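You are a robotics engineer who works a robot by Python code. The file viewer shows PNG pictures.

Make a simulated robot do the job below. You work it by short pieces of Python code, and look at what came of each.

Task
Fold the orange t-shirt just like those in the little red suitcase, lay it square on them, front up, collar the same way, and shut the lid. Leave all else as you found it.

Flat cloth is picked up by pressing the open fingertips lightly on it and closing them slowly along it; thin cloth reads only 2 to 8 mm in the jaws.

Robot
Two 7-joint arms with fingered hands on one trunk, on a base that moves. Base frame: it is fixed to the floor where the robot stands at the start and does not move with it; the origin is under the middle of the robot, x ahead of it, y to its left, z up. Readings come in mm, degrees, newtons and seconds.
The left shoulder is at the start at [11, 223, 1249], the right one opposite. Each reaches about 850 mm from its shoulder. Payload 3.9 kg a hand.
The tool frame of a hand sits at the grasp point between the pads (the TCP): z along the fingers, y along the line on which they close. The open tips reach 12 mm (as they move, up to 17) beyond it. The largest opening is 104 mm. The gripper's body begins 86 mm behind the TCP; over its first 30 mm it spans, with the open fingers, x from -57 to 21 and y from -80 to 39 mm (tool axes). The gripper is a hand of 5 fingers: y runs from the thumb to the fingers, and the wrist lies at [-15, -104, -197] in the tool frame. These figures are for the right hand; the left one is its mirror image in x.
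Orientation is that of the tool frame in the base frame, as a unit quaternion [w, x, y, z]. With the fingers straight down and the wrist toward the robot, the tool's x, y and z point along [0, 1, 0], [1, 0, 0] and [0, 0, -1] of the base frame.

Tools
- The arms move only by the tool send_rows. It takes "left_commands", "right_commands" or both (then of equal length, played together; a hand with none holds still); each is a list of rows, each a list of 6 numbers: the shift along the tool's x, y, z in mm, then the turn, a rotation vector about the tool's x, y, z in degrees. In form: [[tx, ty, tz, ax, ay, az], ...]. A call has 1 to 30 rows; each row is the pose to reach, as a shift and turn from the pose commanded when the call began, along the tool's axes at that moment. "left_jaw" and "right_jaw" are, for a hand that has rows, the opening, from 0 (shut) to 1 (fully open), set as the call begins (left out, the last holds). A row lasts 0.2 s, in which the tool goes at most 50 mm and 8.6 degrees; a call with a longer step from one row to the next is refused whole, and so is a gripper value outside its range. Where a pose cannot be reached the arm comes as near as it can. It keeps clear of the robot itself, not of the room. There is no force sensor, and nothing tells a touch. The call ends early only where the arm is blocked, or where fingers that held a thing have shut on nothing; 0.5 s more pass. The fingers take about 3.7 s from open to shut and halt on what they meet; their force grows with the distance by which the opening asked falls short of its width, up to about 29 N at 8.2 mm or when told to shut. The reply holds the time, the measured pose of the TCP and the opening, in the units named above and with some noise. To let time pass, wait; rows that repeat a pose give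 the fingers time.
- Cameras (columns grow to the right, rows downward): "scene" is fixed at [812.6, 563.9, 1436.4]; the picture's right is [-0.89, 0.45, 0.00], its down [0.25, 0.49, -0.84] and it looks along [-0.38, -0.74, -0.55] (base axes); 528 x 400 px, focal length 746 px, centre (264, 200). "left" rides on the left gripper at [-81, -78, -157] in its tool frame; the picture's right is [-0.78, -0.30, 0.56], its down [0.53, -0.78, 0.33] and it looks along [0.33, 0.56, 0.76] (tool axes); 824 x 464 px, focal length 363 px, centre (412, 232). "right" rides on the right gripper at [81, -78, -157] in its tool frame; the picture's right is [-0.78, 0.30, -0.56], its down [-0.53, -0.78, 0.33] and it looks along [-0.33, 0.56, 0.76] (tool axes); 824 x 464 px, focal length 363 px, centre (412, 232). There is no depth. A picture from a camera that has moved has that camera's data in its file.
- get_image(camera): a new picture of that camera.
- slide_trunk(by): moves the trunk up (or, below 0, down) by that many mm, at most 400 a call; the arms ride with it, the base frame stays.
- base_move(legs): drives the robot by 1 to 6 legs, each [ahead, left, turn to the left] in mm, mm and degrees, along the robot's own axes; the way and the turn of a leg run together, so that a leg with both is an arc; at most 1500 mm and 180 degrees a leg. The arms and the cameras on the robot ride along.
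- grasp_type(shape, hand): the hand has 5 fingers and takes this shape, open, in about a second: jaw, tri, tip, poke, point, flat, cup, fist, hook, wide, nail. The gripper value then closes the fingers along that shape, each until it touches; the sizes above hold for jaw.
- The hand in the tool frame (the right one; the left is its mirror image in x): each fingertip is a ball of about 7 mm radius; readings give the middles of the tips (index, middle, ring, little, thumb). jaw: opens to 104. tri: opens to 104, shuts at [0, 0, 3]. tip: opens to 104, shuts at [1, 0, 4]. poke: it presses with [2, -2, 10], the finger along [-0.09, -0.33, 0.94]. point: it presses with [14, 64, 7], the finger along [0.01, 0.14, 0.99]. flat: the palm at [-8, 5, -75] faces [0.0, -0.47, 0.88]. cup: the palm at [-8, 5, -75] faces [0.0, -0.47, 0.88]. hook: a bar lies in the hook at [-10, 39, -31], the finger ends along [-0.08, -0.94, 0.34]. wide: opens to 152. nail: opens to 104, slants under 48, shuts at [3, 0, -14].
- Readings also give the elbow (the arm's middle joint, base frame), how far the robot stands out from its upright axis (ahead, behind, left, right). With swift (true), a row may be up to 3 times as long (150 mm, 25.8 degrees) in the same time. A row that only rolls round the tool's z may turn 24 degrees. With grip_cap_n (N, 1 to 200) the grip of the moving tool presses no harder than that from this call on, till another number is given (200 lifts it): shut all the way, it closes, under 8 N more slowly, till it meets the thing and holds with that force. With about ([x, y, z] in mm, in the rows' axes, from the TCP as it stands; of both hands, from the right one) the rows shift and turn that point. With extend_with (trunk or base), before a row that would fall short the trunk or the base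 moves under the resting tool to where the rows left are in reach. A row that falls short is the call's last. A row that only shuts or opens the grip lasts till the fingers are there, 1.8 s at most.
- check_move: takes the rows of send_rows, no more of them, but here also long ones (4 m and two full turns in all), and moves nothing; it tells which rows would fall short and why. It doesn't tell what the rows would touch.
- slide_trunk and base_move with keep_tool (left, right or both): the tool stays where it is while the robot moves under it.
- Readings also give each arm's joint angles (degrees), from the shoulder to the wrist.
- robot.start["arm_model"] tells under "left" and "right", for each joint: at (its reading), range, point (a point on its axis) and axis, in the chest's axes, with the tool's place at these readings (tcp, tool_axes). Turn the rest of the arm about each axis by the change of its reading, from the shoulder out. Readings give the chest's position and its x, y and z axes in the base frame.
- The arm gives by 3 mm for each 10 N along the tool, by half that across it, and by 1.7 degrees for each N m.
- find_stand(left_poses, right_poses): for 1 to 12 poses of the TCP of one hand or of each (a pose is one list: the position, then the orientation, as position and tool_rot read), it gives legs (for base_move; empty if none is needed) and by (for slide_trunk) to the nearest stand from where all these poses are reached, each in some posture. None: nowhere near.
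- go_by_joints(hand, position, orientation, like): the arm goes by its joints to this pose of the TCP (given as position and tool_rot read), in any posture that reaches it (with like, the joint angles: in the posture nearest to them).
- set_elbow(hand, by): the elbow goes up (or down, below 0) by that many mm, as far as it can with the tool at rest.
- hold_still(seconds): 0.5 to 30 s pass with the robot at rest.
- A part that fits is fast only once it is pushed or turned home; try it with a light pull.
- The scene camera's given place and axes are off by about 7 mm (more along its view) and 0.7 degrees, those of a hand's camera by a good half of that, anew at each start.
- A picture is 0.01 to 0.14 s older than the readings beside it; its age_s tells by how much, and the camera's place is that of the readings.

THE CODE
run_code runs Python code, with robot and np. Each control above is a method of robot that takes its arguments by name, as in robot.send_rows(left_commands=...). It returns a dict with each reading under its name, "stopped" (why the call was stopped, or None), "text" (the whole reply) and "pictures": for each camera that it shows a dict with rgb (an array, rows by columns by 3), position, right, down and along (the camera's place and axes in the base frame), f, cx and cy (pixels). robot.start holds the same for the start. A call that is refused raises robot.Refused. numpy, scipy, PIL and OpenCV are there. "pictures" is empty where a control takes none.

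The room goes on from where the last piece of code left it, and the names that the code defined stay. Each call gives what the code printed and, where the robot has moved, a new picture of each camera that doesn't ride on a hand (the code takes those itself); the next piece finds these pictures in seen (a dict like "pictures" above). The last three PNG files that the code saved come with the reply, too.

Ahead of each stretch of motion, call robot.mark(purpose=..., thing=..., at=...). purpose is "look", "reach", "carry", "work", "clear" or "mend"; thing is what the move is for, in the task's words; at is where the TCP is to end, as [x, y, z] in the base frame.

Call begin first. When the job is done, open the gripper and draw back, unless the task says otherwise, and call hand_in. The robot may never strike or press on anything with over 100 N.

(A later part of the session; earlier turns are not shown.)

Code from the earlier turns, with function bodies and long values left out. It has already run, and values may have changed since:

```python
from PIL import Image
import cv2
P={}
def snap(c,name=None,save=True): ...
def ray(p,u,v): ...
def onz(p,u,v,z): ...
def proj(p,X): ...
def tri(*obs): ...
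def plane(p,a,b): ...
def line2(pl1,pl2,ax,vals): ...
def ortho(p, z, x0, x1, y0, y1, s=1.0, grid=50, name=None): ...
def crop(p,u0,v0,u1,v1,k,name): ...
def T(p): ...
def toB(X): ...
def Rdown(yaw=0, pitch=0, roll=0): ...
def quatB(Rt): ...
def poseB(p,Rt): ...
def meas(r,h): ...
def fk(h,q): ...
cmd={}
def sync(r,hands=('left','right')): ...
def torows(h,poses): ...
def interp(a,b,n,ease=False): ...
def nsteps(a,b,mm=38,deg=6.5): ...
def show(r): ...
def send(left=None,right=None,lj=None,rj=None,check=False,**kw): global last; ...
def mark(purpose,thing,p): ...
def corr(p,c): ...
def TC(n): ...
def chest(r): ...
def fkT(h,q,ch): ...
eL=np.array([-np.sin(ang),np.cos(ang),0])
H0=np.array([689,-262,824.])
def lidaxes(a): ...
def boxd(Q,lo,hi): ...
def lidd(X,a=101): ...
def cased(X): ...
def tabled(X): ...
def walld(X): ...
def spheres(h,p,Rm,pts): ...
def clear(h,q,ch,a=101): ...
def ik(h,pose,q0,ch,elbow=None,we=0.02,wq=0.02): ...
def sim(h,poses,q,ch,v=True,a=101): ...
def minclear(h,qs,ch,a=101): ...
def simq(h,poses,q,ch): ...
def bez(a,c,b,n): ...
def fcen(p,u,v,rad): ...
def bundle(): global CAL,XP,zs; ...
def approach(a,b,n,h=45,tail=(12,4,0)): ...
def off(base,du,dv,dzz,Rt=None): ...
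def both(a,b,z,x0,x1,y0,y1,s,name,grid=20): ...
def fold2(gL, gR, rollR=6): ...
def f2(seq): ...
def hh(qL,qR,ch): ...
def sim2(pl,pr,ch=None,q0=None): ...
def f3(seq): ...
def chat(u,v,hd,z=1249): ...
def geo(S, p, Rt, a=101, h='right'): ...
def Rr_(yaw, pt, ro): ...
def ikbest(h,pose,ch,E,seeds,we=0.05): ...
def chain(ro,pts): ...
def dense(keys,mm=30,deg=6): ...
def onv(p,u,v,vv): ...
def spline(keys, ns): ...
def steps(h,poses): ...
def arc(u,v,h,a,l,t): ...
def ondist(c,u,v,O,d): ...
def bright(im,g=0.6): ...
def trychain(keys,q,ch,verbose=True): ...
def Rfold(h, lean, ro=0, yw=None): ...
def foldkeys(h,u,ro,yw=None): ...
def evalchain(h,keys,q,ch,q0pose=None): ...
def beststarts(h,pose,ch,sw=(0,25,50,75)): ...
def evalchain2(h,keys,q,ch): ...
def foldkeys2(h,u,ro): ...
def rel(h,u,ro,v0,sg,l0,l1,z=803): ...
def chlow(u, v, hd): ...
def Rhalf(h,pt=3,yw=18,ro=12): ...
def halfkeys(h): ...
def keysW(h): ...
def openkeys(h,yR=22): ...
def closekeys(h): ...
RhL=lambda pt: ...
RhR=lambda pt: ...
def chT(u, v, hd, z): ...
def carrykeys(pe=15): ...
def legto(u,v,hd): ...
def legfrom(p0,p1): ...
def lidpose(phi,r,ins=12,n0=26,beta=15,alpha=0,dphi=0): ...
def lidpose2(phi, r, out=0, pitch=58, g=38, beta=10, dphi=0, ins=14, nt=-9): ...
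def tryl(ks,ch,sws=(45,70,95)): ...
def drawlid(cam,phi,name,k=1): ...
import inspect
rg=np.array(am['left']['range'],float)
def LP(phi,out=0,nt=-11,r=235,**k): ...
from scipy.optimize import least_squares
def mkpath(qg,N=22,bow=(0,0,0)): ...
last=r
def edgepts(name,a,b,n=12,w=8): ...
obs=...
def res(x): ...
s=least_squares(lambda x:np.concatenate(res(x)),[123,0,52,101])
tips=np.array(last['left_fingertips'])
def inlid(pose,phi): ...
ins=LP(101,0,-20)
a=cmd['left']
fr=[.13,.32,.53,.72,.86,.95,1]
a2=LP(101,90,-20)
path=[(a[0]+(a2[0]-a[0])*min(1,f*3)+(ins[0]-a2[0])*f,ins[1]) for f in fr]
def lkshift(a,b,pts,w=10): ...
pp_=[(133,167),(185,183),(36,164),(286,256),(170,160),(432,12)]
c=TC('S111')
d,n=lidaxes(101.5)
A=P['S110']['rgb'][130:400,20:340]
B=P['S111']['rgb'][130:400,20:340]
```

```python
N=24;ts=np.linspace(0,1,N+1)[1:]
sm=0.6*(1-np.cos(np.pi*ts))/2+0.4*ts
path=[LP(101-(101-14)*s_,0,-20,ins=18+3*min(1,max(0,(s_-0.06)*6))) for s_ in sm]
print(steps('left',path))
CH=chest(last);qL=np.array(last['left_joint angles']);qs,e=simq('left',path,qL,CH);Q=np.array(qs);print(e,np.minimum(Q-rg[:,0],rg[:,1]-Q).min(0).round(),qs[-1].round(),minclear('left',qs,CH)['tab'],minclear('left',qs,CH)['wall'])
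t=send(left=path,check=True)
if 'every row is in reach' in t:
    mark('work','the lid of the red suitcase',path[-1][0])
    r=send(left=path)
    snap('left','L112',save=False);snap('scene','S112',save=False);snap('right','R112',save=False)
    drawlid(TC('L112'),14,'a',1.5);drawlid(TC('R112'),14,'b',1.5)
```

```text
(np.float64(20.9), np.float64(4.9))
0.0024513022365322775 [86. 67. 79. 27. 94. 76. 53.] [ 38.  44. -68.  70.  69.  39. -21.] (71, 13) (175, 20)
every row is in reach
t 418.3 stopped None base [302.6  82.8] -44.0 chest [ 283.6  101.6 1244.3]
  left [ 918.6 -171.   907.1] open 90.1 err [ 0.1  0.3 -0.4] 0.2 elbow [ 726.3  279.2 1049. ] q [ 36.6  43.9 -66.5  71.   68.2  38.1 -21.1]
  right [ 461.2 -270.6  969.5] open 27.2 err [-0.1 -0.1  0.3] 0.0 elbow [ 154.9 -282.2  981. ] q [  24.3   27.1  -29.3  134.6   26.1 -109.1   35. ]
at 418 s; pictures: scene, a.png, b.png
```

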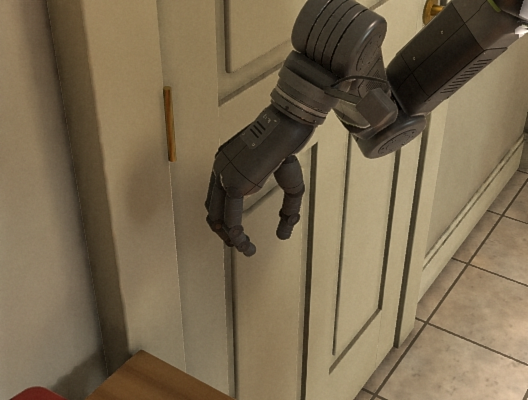

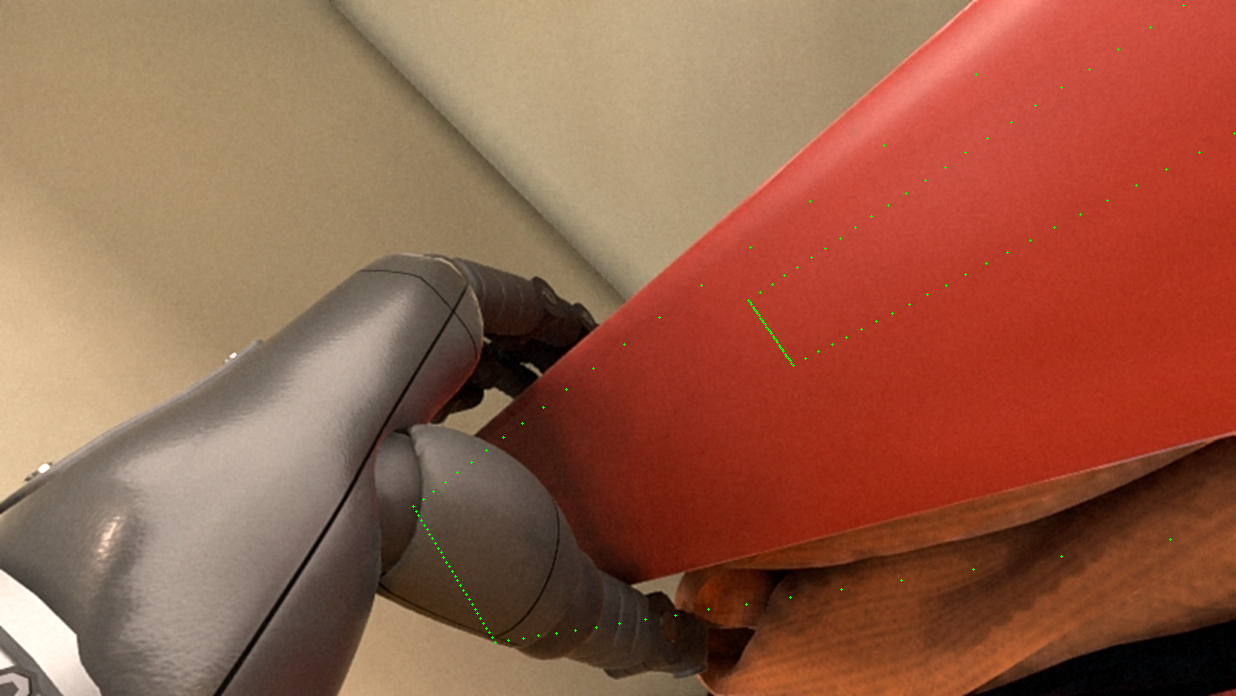

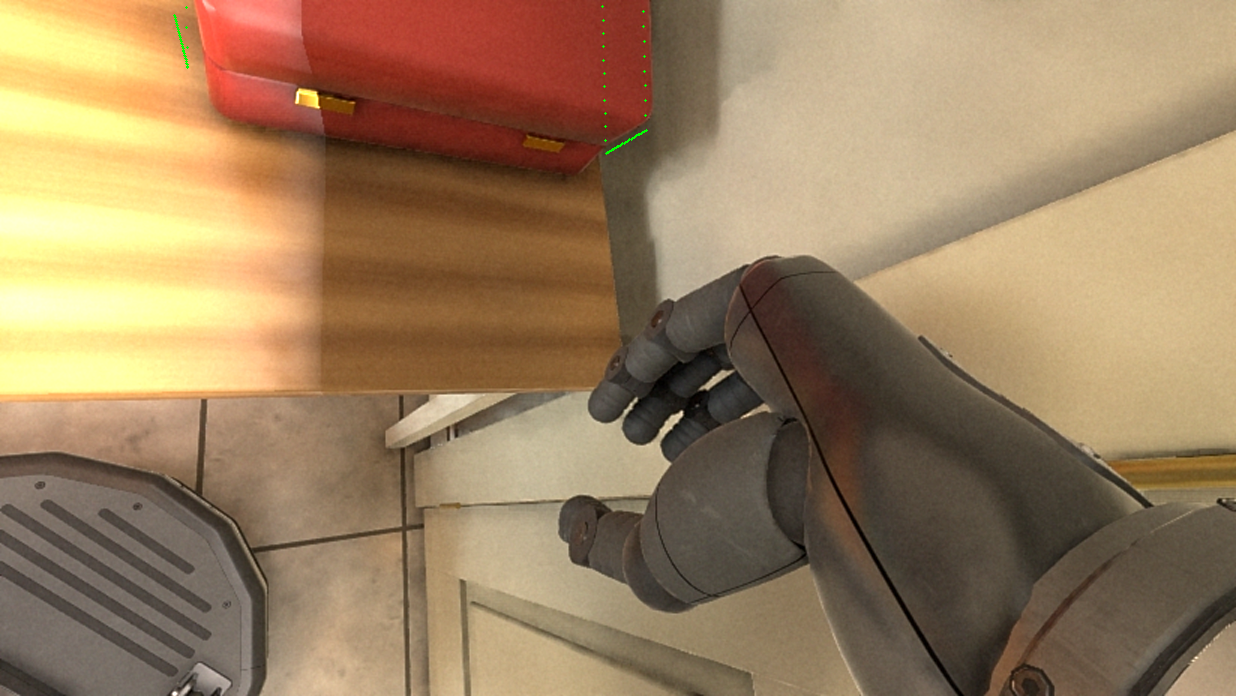

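```python
c=TC('L112')
im=np.clip(P['L112']['rgb'].astype(float)/255,0,1)**0.6*255
k=2.6;x0,y0=340,250
big=cv2.resize(im[y0:,x0:].astype(np.uint8),None,fx=k,fy=k,interpolation=cv2.INTER_CUBIC).copy()
d0,n0=lidaxes(0)
for e,col in ((125.5,(0,255,0)),(120,(0,255,255))):
    X=np.array([H0+d0*r_+eL*e for r_ in np.arange(100,300,5)])
    for u,v in proj(c,X): cv2.circle(big,(int((u-x0)*k),int((v-y0)*k)),2,col,-1)
Image.fromarray(big).save('a.png')
print(proj(c,np.array([H0+d0*r_+eL*125.5 for r_ in (100,150,200,235,290)])).round())
# fit the lid now
obs=[('L112',0,edgepts('L112',(440,384),(790,298),w=5)),('L112',1,edgepts('L112',(420,200),(640,8),w=5))]
for e_ in (120,122.4,125):
    s=least_squares(lambda x:np.concatenate(res([e_,x[0],x[0]+x[1],x[2]])),[0,53,15]);print(e_,s.x.round(1),'rim z at r235',(H0+lidaxes(s.x[2])[0]*235+lidaxes(s.x[2])[1]*s.x[0])[2].round(1))
tips=np.array(last['left_fingertips']);print(tips);print(inlid(meas(last,'left'),14).round(1))
A=P['L111']['rgb'][330:464,330:520];B=P['L112']['rgb'][330:464,330:520]
Image.fromarray(cv2.resize((np.hstack([A,B])/255.)**0.55*255,None,fx=4,fy=4,interpolation=cv2.INTER_CUBIC).clip(0,255).astype(np.uint8)).save('b.png')
```

```text
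[[1227.  499.]
 [ 749.  536.]
 [ 570.  549.]
 [ 500.  555.]
 [ 429.  560.]]
120 [ 7.2 53.2 13.5] rim z at r235 885.8
122.4 [ 8.4 51.5 13.5] rim z at r235 886.9
125 [ 9.7 49.7 13.5] rim z at r235 888.2
[[ -6.1  50.8   3.9]
 [ 11.1  50.7   3.8]
 [ 28.   52.2   0.8]
 [ 42.3  52.1 -16.4]
 [  0.4 -52.3   2.6]]
[[252.7  54.3  65.6]
 [268.2  61.7  65.5]
 [282.8  70.5  68.3]
 [289.6  89.8  77.3]
 [234.9 107.3 -21.3]]
at 418 s; pictures: a.png, b.png
```

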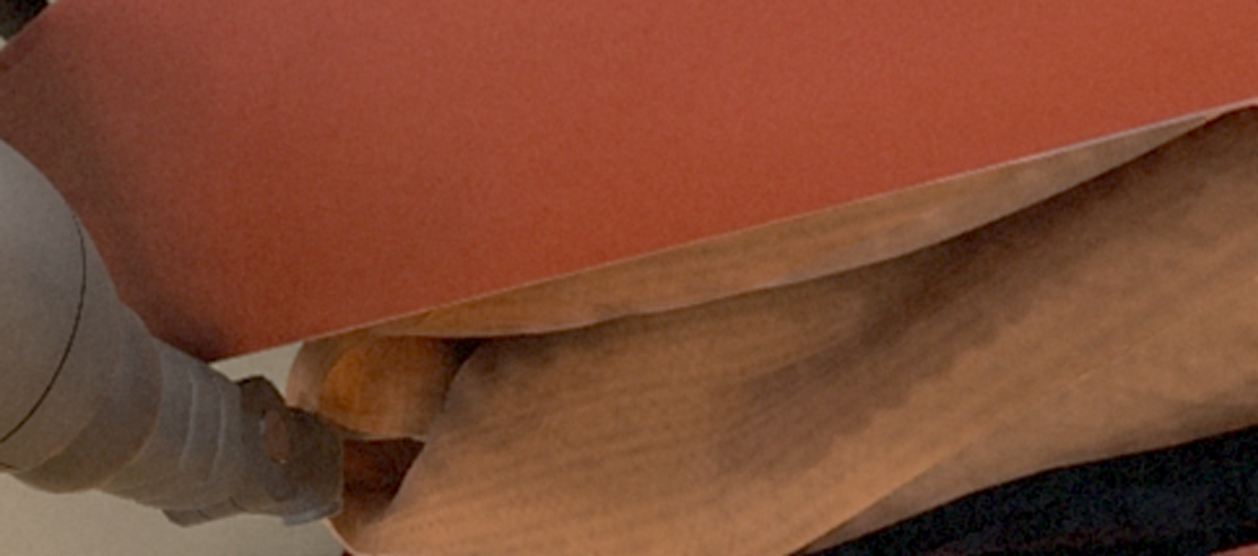

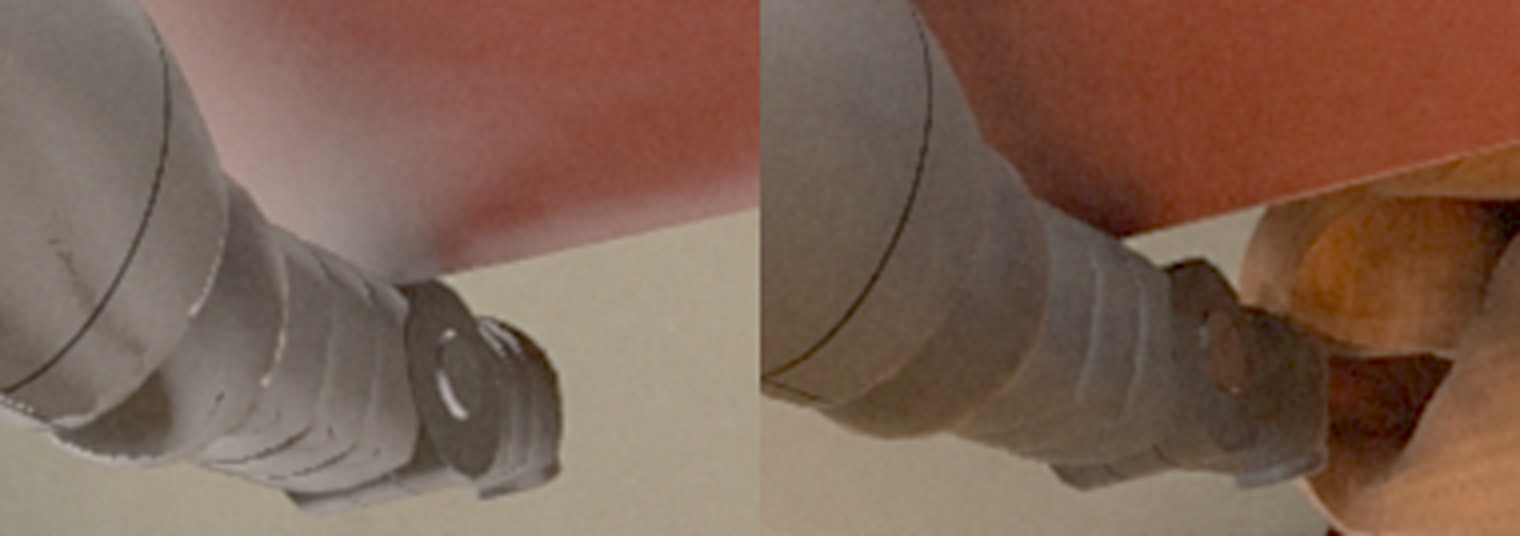

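```python
IDX=np.array([-6.1,50.8,3.9]);TH=np.array([0,-51.8,3])
def LQ(phi,p,e,nn,r_=252.7):
    d,n=lidaxes(phi);Rt=np.stack([d,eL,n],1)@Rdown(-65,p,0)
    return H0+d*r_+eL*e+n*nn-Rt@IDX,Rt
print(LQ(14,58,54.3,65.6)[0],cmd['left'][0])
N=15;ts=np.linspace(0,1,N+1)[1:];path=[]
for t in ts:
    s_=0.5*(1-np.cos(np.pi*t))*0.7+0.3*t;w=np.clip(t/0.75,0,1);w=0.5*(1-np.cos(np.pi*w))*0.6+0.4*w
    path.append(LQ(14*(1-s_),58-19*w,54.3+13*w,65.6-(65.6-57)*s_))
    X=path[-1][0]+np.array([TH+[0,0,-k] for k in (0,10,20,30)])@path[-1][1].T
    ee=(X-H0)@eL;zz=X[:,2]-824
    dist=np.hypot(np.maximum(0,np.maximum(ee-125.5,119-ee)),np.maximum(0,zz))
    tp=path[-1][0]+tips@path[-1][1].T
    print(round(14*(1-s_),1),path[-1][0].round(),'thumb e,z',ee[0].round(1),zz[0].round(1),'clear',(dist.min()-8.5).round(1),'tips z',tp[:4,2].round(1),'e',((tp[:4]-H0)@eL).round())
print(steps('left',path))
CH=chest(last);qL=np.array(last['left_joint angles']);qs,e=simq('left',path,qL,CH);Q=np.array(qs);print(e,np.minimum(Q-rg[:,0],rg[:,1]-Q).min(0).round(),qs[-1].round(),minclear('left',qs,CH,0))
t=send(left=path,check=True)
```

```text
[ 918.6 -170.9  907.2] [ 918.5 -171.3  907.5]
13.6 [ 919. -170.  906.] thumb e,z 108.7 35.4 clear 28.4 tips z [947.  950.6 956.9 967.5] e [55. 62. 71. 90.]
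13.0 [ 919. -168.  904.] thumb e,z 111.4 33.8 clear 26.1 tips z [944.2 947.7 953.9 964.8] e [56. 63. 72. 91.]
12.2 [ 920. -166.  901.] thumb e,z 114.8 31.6 clear 23.4 tips z [940.6 943.8 949.8 961.1] e [57. 64. 73. 92.]
11.3 [ 920. -163.  897.] thumb e,z 118.7 29.0 clear 20.5 tips z [936.  939.  944.9 956.6] e [58. 66. 74. 93.]
10.2 [ 921. -160.  893.] thumb e,z 122.9 26.1 clear 17.6 tips z [930.8 933.5 939.1 951.3] e [60. 67. 76. 94.]
8.9 [ 921. -157.  889.] thumb e,z 127.2 22.9 clear 14.5 tips z [925.  927.4 932.8 945.3] e [61. 69. 77. 95.]
7.7 [ 922. -155.  884.] thumb e,z 131.3 19.6 clear 12.0 tips z [918.8 920.9 926.  938.9] e [63. 70. 78. 96.]
6.3 [ 923. -152.  879.] thumb e,z 135.0 16.2 clear 10.3 tips z [912.5 914.2 919.  932.3] e [64. 72. 80. 97.]
5.1 [ 923. -150.  874.] thumb e,z 138.2 12.6 clear 9.4 tips z [906.2 907.6 912.1 925.6] e [66. 73. 81. 97.]
3.9 [ 924. -148.  870.] thumb e,z 140.6 9.0 clear 9.1 tips z [900.2 901.3 905.5 919.1] e [66. 74. 82. 98.]
2.7 [ 925. -147.  865.] thumb e,z 142.3 5.3 clear 9.2 tips z [894.7 895.5 899.4 913.1] e [67. 75. 82. 98.]
1.8 [ 925. -147.  861.] thumb e,z 142.7 1.2 clear 8.7 tips z [889.9 890.4 894.1 907.7] e [67. 75. 82. 98.]
1.0 [ 926. -147.  857.] thumb e,z 142.7 -2.4 clear 8.7 tips z [885.9 886.2 889.7 903.2] e [67. 75. 82. 98.]
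0.4 [ 926. -147.  854.] thumb e,z 142.7 -5.1 clear 8.7 tips z [882.9 883.1 886.4 899.8] e [67. 75. 82. 98.]
0.0 [ 926. -147.  852.] thumb e,z 142.7 -6.9 clear 8.7 tips z [881.  881.  884.3 897.6] e [67. 75. 82. 98.]
(np.float64(5.5), np.float64(3.0))
0.010587318100852897 [100.  67.  81.  65.  60.  78. 128.] [ 36.  47. -60.  75.  94.   9. -33.] {'lid': (8, 22), 'case': (40, 22), 'tab': (71, 22), 'wall': (146, 20)}
every row is in reach
at 418 s; pictures: scene
```

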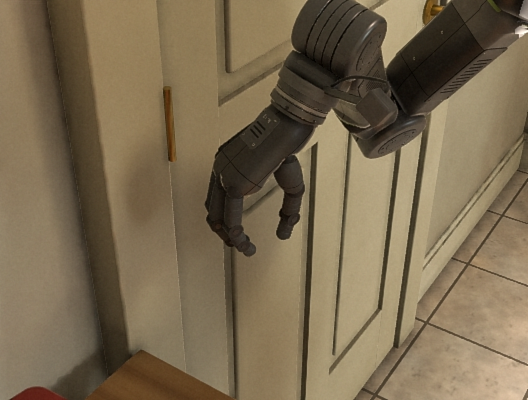

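```python
N=14;ts=np.linspace(0,1,N+1)[1:];path=[];cl=[]
for t in ts:
    s_=0.5*(1-np.cos(np.pi*t))*0.7+0.3*t;w=np.clip(t/0.85,0,1);w=0.5*(1-np.cos(np.pi*w))*0.6+0.4*w
    path.append(LQ(14*(1-s_),58-19*w,54.3+13*w,65.6-(65.6-56.5)*s_))
    X=path[-1][0]+np.array([TH+[0,0,-k] for k in (0,10,20,30)])@path[-1][1].T
    ee=(X-H0)@eL;zz=X[:,2]-824
    cl.append((ee[0].round(),zz[0].round(),(np.hypot(np.maximum(0,np.maximum(ee-125.5,119-ee)),np.maximum(0,zz)).min()-8.5).round(1)))
print(np.array(cl).T)
assert np.array(cl)[:,2].min()>4
mark('work','the lid of the red suitcase',path[-1][0])
r=send(left=path);print(np.array(r['left_fingertips']))
snap('left','L113',save=False);snap('right','R113',save=False)
drawlid(TC('L113'),0,'a',1.5);drawlid(TC('R113'),0,'b',1.5)
```

```text
[[109.  111.  114.  118.  122.  126.  130.  133.  137.  139.  141.  143.
  143.  143. ]
 [ 35.   33.   30.   27.   23.   19.   15.   11.    8.    4.    1.   -2.
   -5.   -7. ]
 [ 28.2  25.6  22.2  18.6  14.8  10.9   7.5   5.4   5.    5.9   7.4   8.7
    8.7   8.7]]
t 421.6 stopped None base [302.6  82.8] -44.0 chest [ 281.9  102.  1244.6]
  left [ 925.1 -147.1  857.3] open 89.5 err [-1.1 -0.   5.7] 0.6 elbow [ 728.9  297.4 1059. ] q [ 35.3  47.4 -59.2  76.2  97.    8.9 -36.9]
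  right [ 459.8 -270.3  969.7] open 27.2 err [-1.4  0.2  0.5] 0.3 elbow [ 154.9 -282.2  982. ] q [  24.3   27.2  -29.3  134.6   26.  -109.    35. ]
[[ -5.6  53.2   4. ]
 [  9.9  52.6   4. ]
 [ 28.   52.2   0.8]
 [ 42.3  52.1 -16.4]
 [  0.4 -52.3   2.6]]
at 422 s; pictures: scene, a.png, b.png
```

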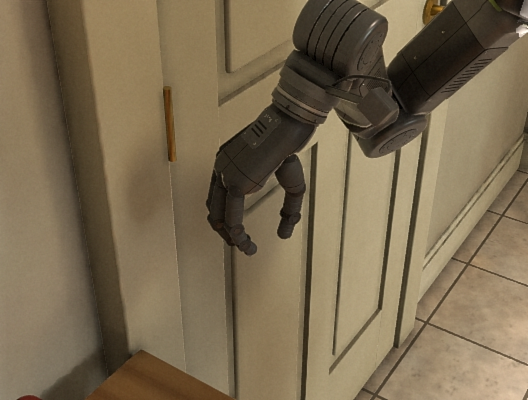

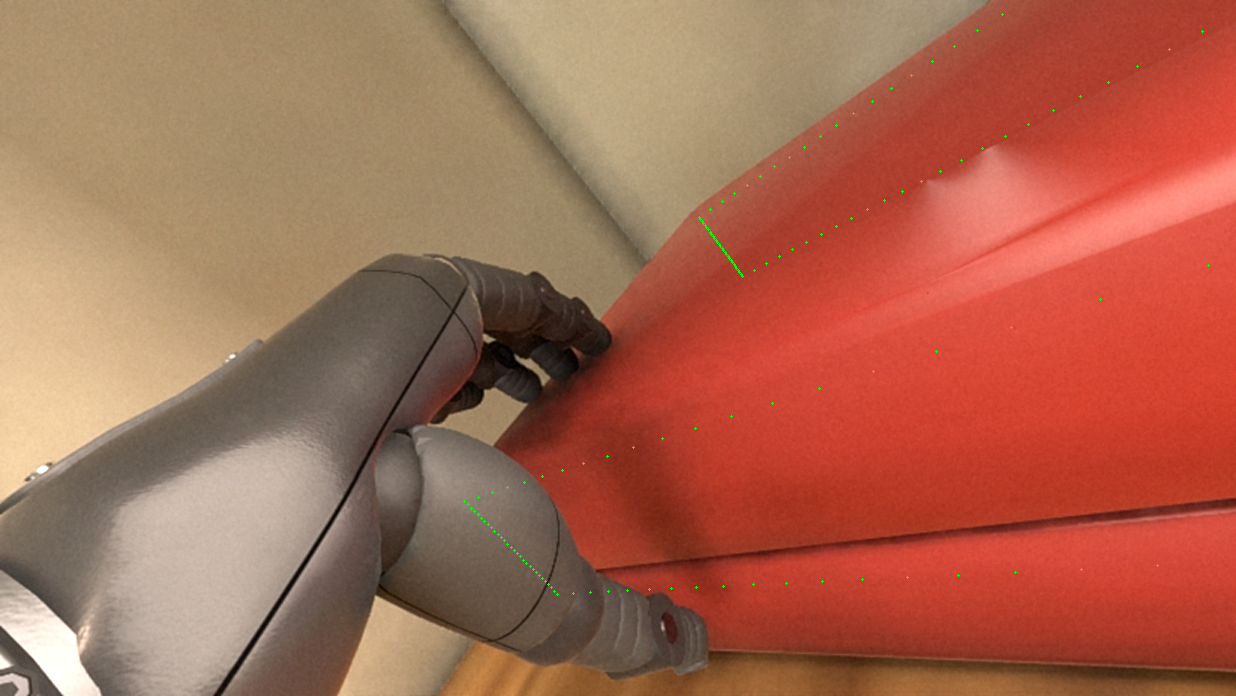

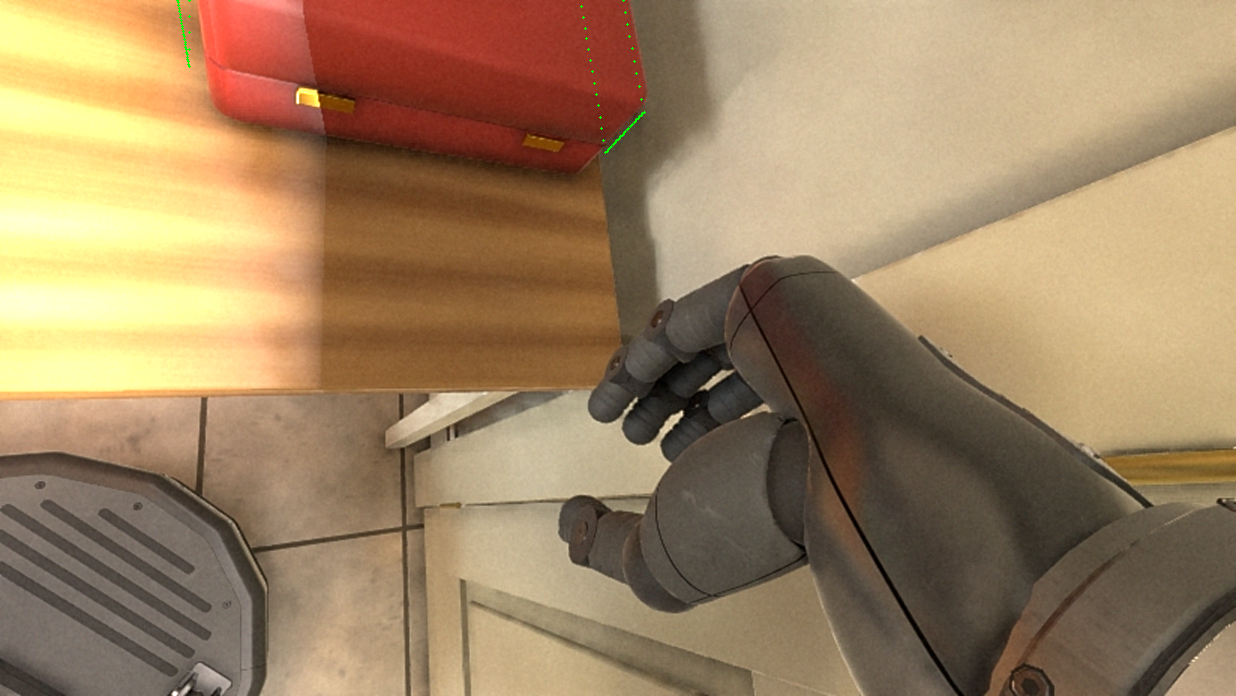

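```python
a=cmd['left'];end=(a[0]+[-70,125,100],a[1])
ctl=a[0]+[0,22,50]
N=9;ts=np.linspace(0,1,N+1)[1:];sm=0.5*(1-np.cos(np.pi*ts))*0.8+0.2*ts
path=[((1-s_)**2*a[0]+2*s_*(1-s_)*ctl+s_**2*end[0],a[1]) for s_ in sm]
CH=chest(last);qL=np.array(last['left_joint angles']);qs,e=simq('left',path,qL,CH);E=np.array([fkT('left',q,CH)[2][3] for q in qs]);print(steps('left',path),e,qs[-1].round(),E.max(0).round(),minclear('left',qs,CH,0))
assert e<1 and E[:,0].max()<820
mark('clear','the lid of the red suitcase',end[0])
r=send(left=path)
snap('left','L114',save=False);snap('right','R114',save=False)
Image.fromarray(cv2.resize(P['L114']['rgb'],None,fx=1.8,fy=1.8,interpolation=cv2.INTER_CUBIC)).save('a.png')
crop(P['R114'],110,0,460,140,4,'b')
```

```text
(np.float64(31.0), np.float64(0.0)) 0.02027010195195921 [ 37.  80. -72. 113. 122.  22. -49.] [ 743.  427. 1187.] {'lid': (15, 21), 'case': (44, 22), 'tab': (75, 22), 'wall': (146, 20)}
t 423.9 stopped None base [302.6  82.8] -44.0 chest [ 283.   102.5 1244.5]
  left [855.5 -21.3 952. ] open 89.9 err [-0.7  0.8  0.4] 0.2 elbow [ 724.6  427.7 1188. ] q [ 35.9  80.1 -71.1 114.3 124.   22.7 -51.2]
  right [ 460.7 -269.9  969.8] open 27.2 err [-0.5  0.7  0.6] 0.2 elbow [ 154.9 -282.2  982. ] q [  24.3   27.2  -29.3  134.6   26.1 -109.    35. ]
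at 424 s; pictures: scene, a.png, b.png
```

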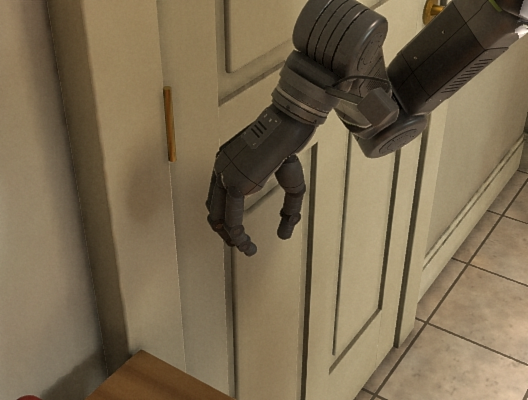

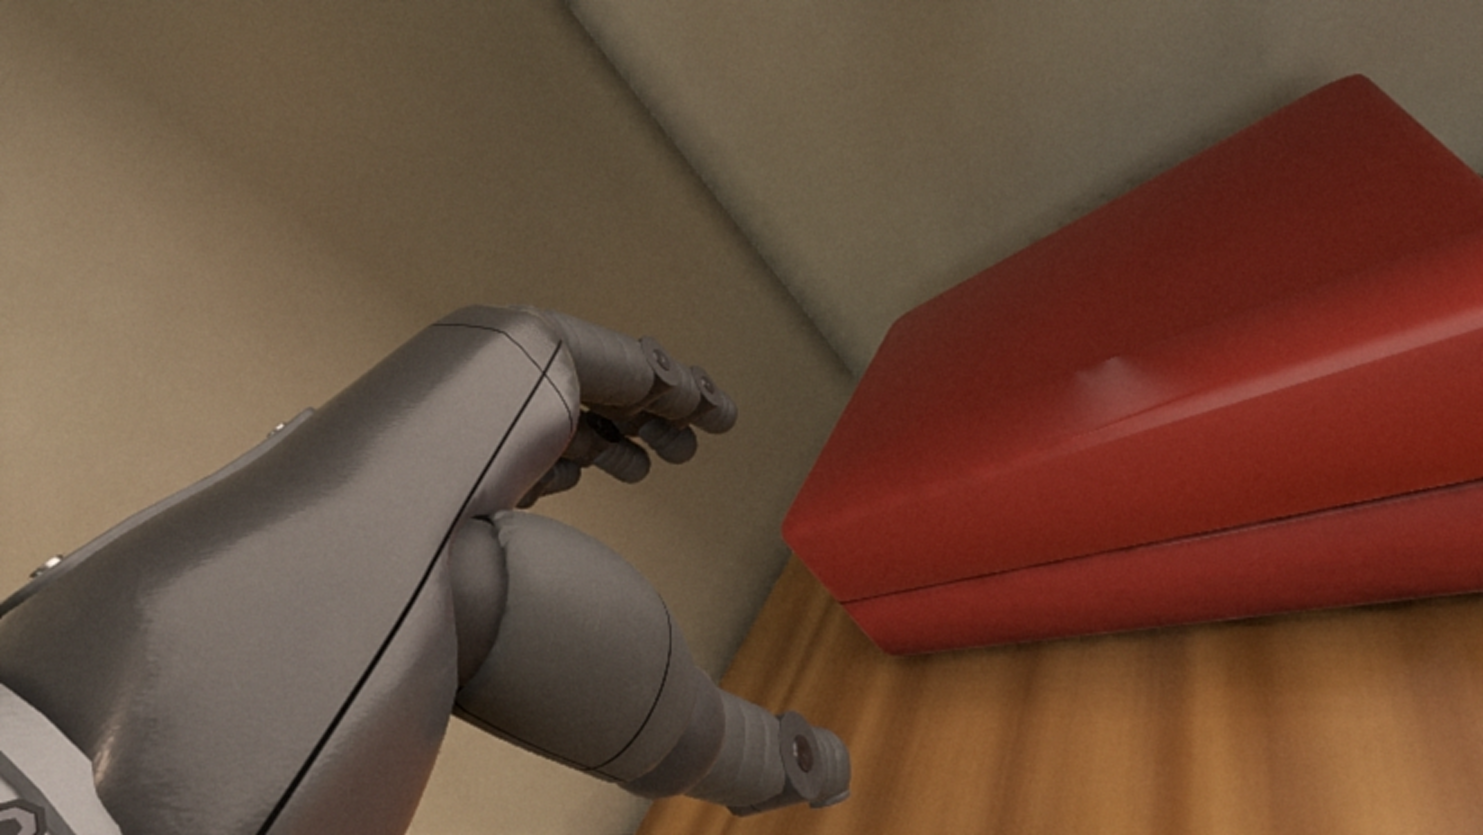

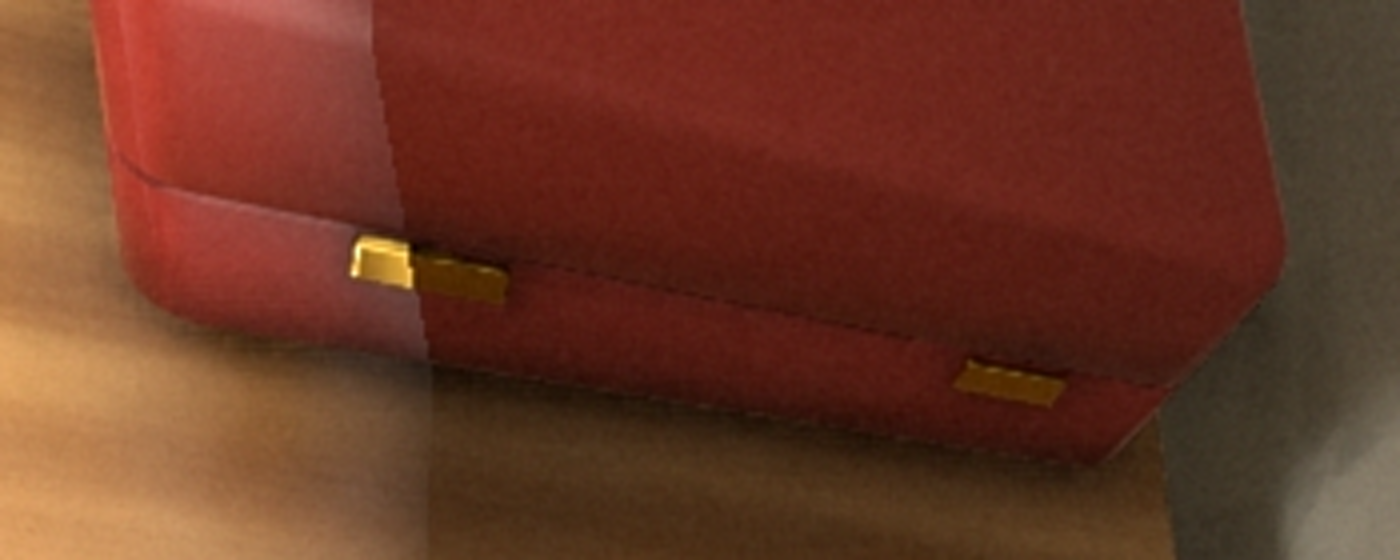

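```python
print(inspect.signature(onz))
a=TC('L_pre');b=TC('L114')
ea=edgepts('L_pre',(405,312),(585,167),8,4);eb=edgepts('L114',(510,363),(815,329),8,4)
print('before',np.array([onz(a,u,v,782)[:2] for u,v in ea]).round().tolist())
print('after ',np.array([onz(b,u,v,782)[:2] for u,v in eb]).round().tolist())
snap('left','L115',save=False)
crop(P['L115'],430,270,640,380,6,'a')
```

```text
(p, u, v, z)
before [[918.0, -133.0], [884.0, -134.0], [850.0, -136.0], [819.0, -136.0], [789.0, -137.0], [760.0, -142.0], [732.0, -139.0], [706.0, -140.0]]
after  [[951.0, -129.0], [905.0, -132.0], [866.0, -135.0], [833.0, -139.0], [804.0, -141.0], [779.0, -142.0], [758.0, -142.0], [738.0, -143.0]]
at 424 s; pictures: a.png
```

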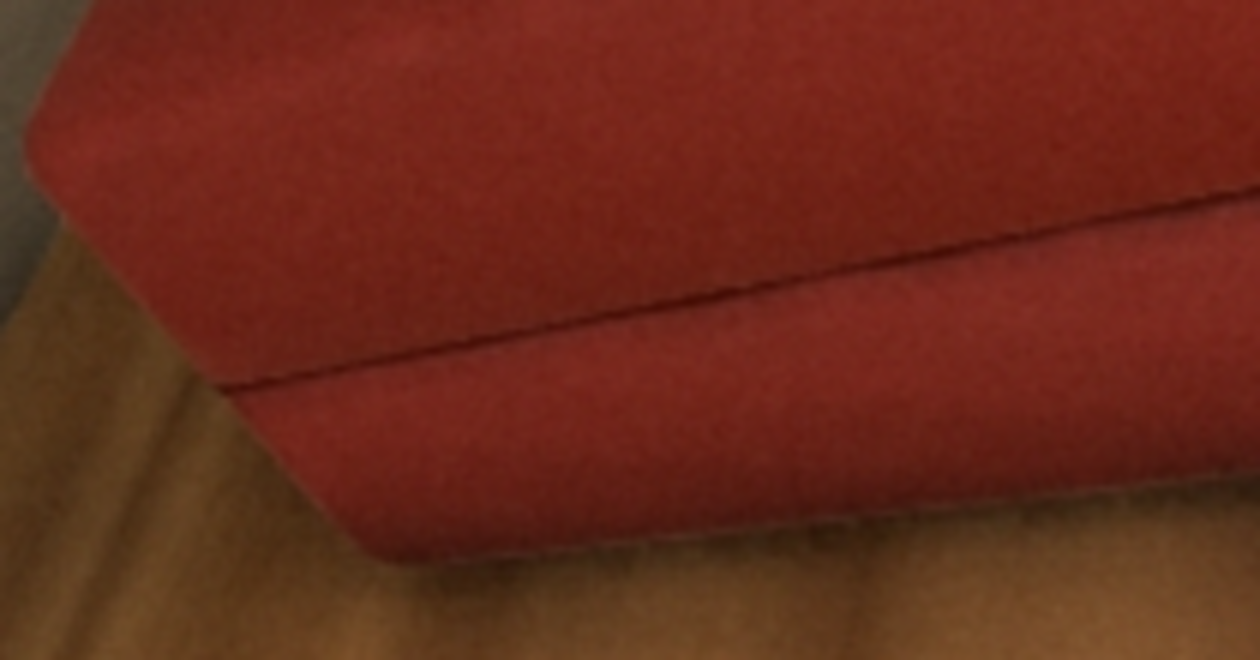

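Request:
hand_in()

```text
Handed in.
```

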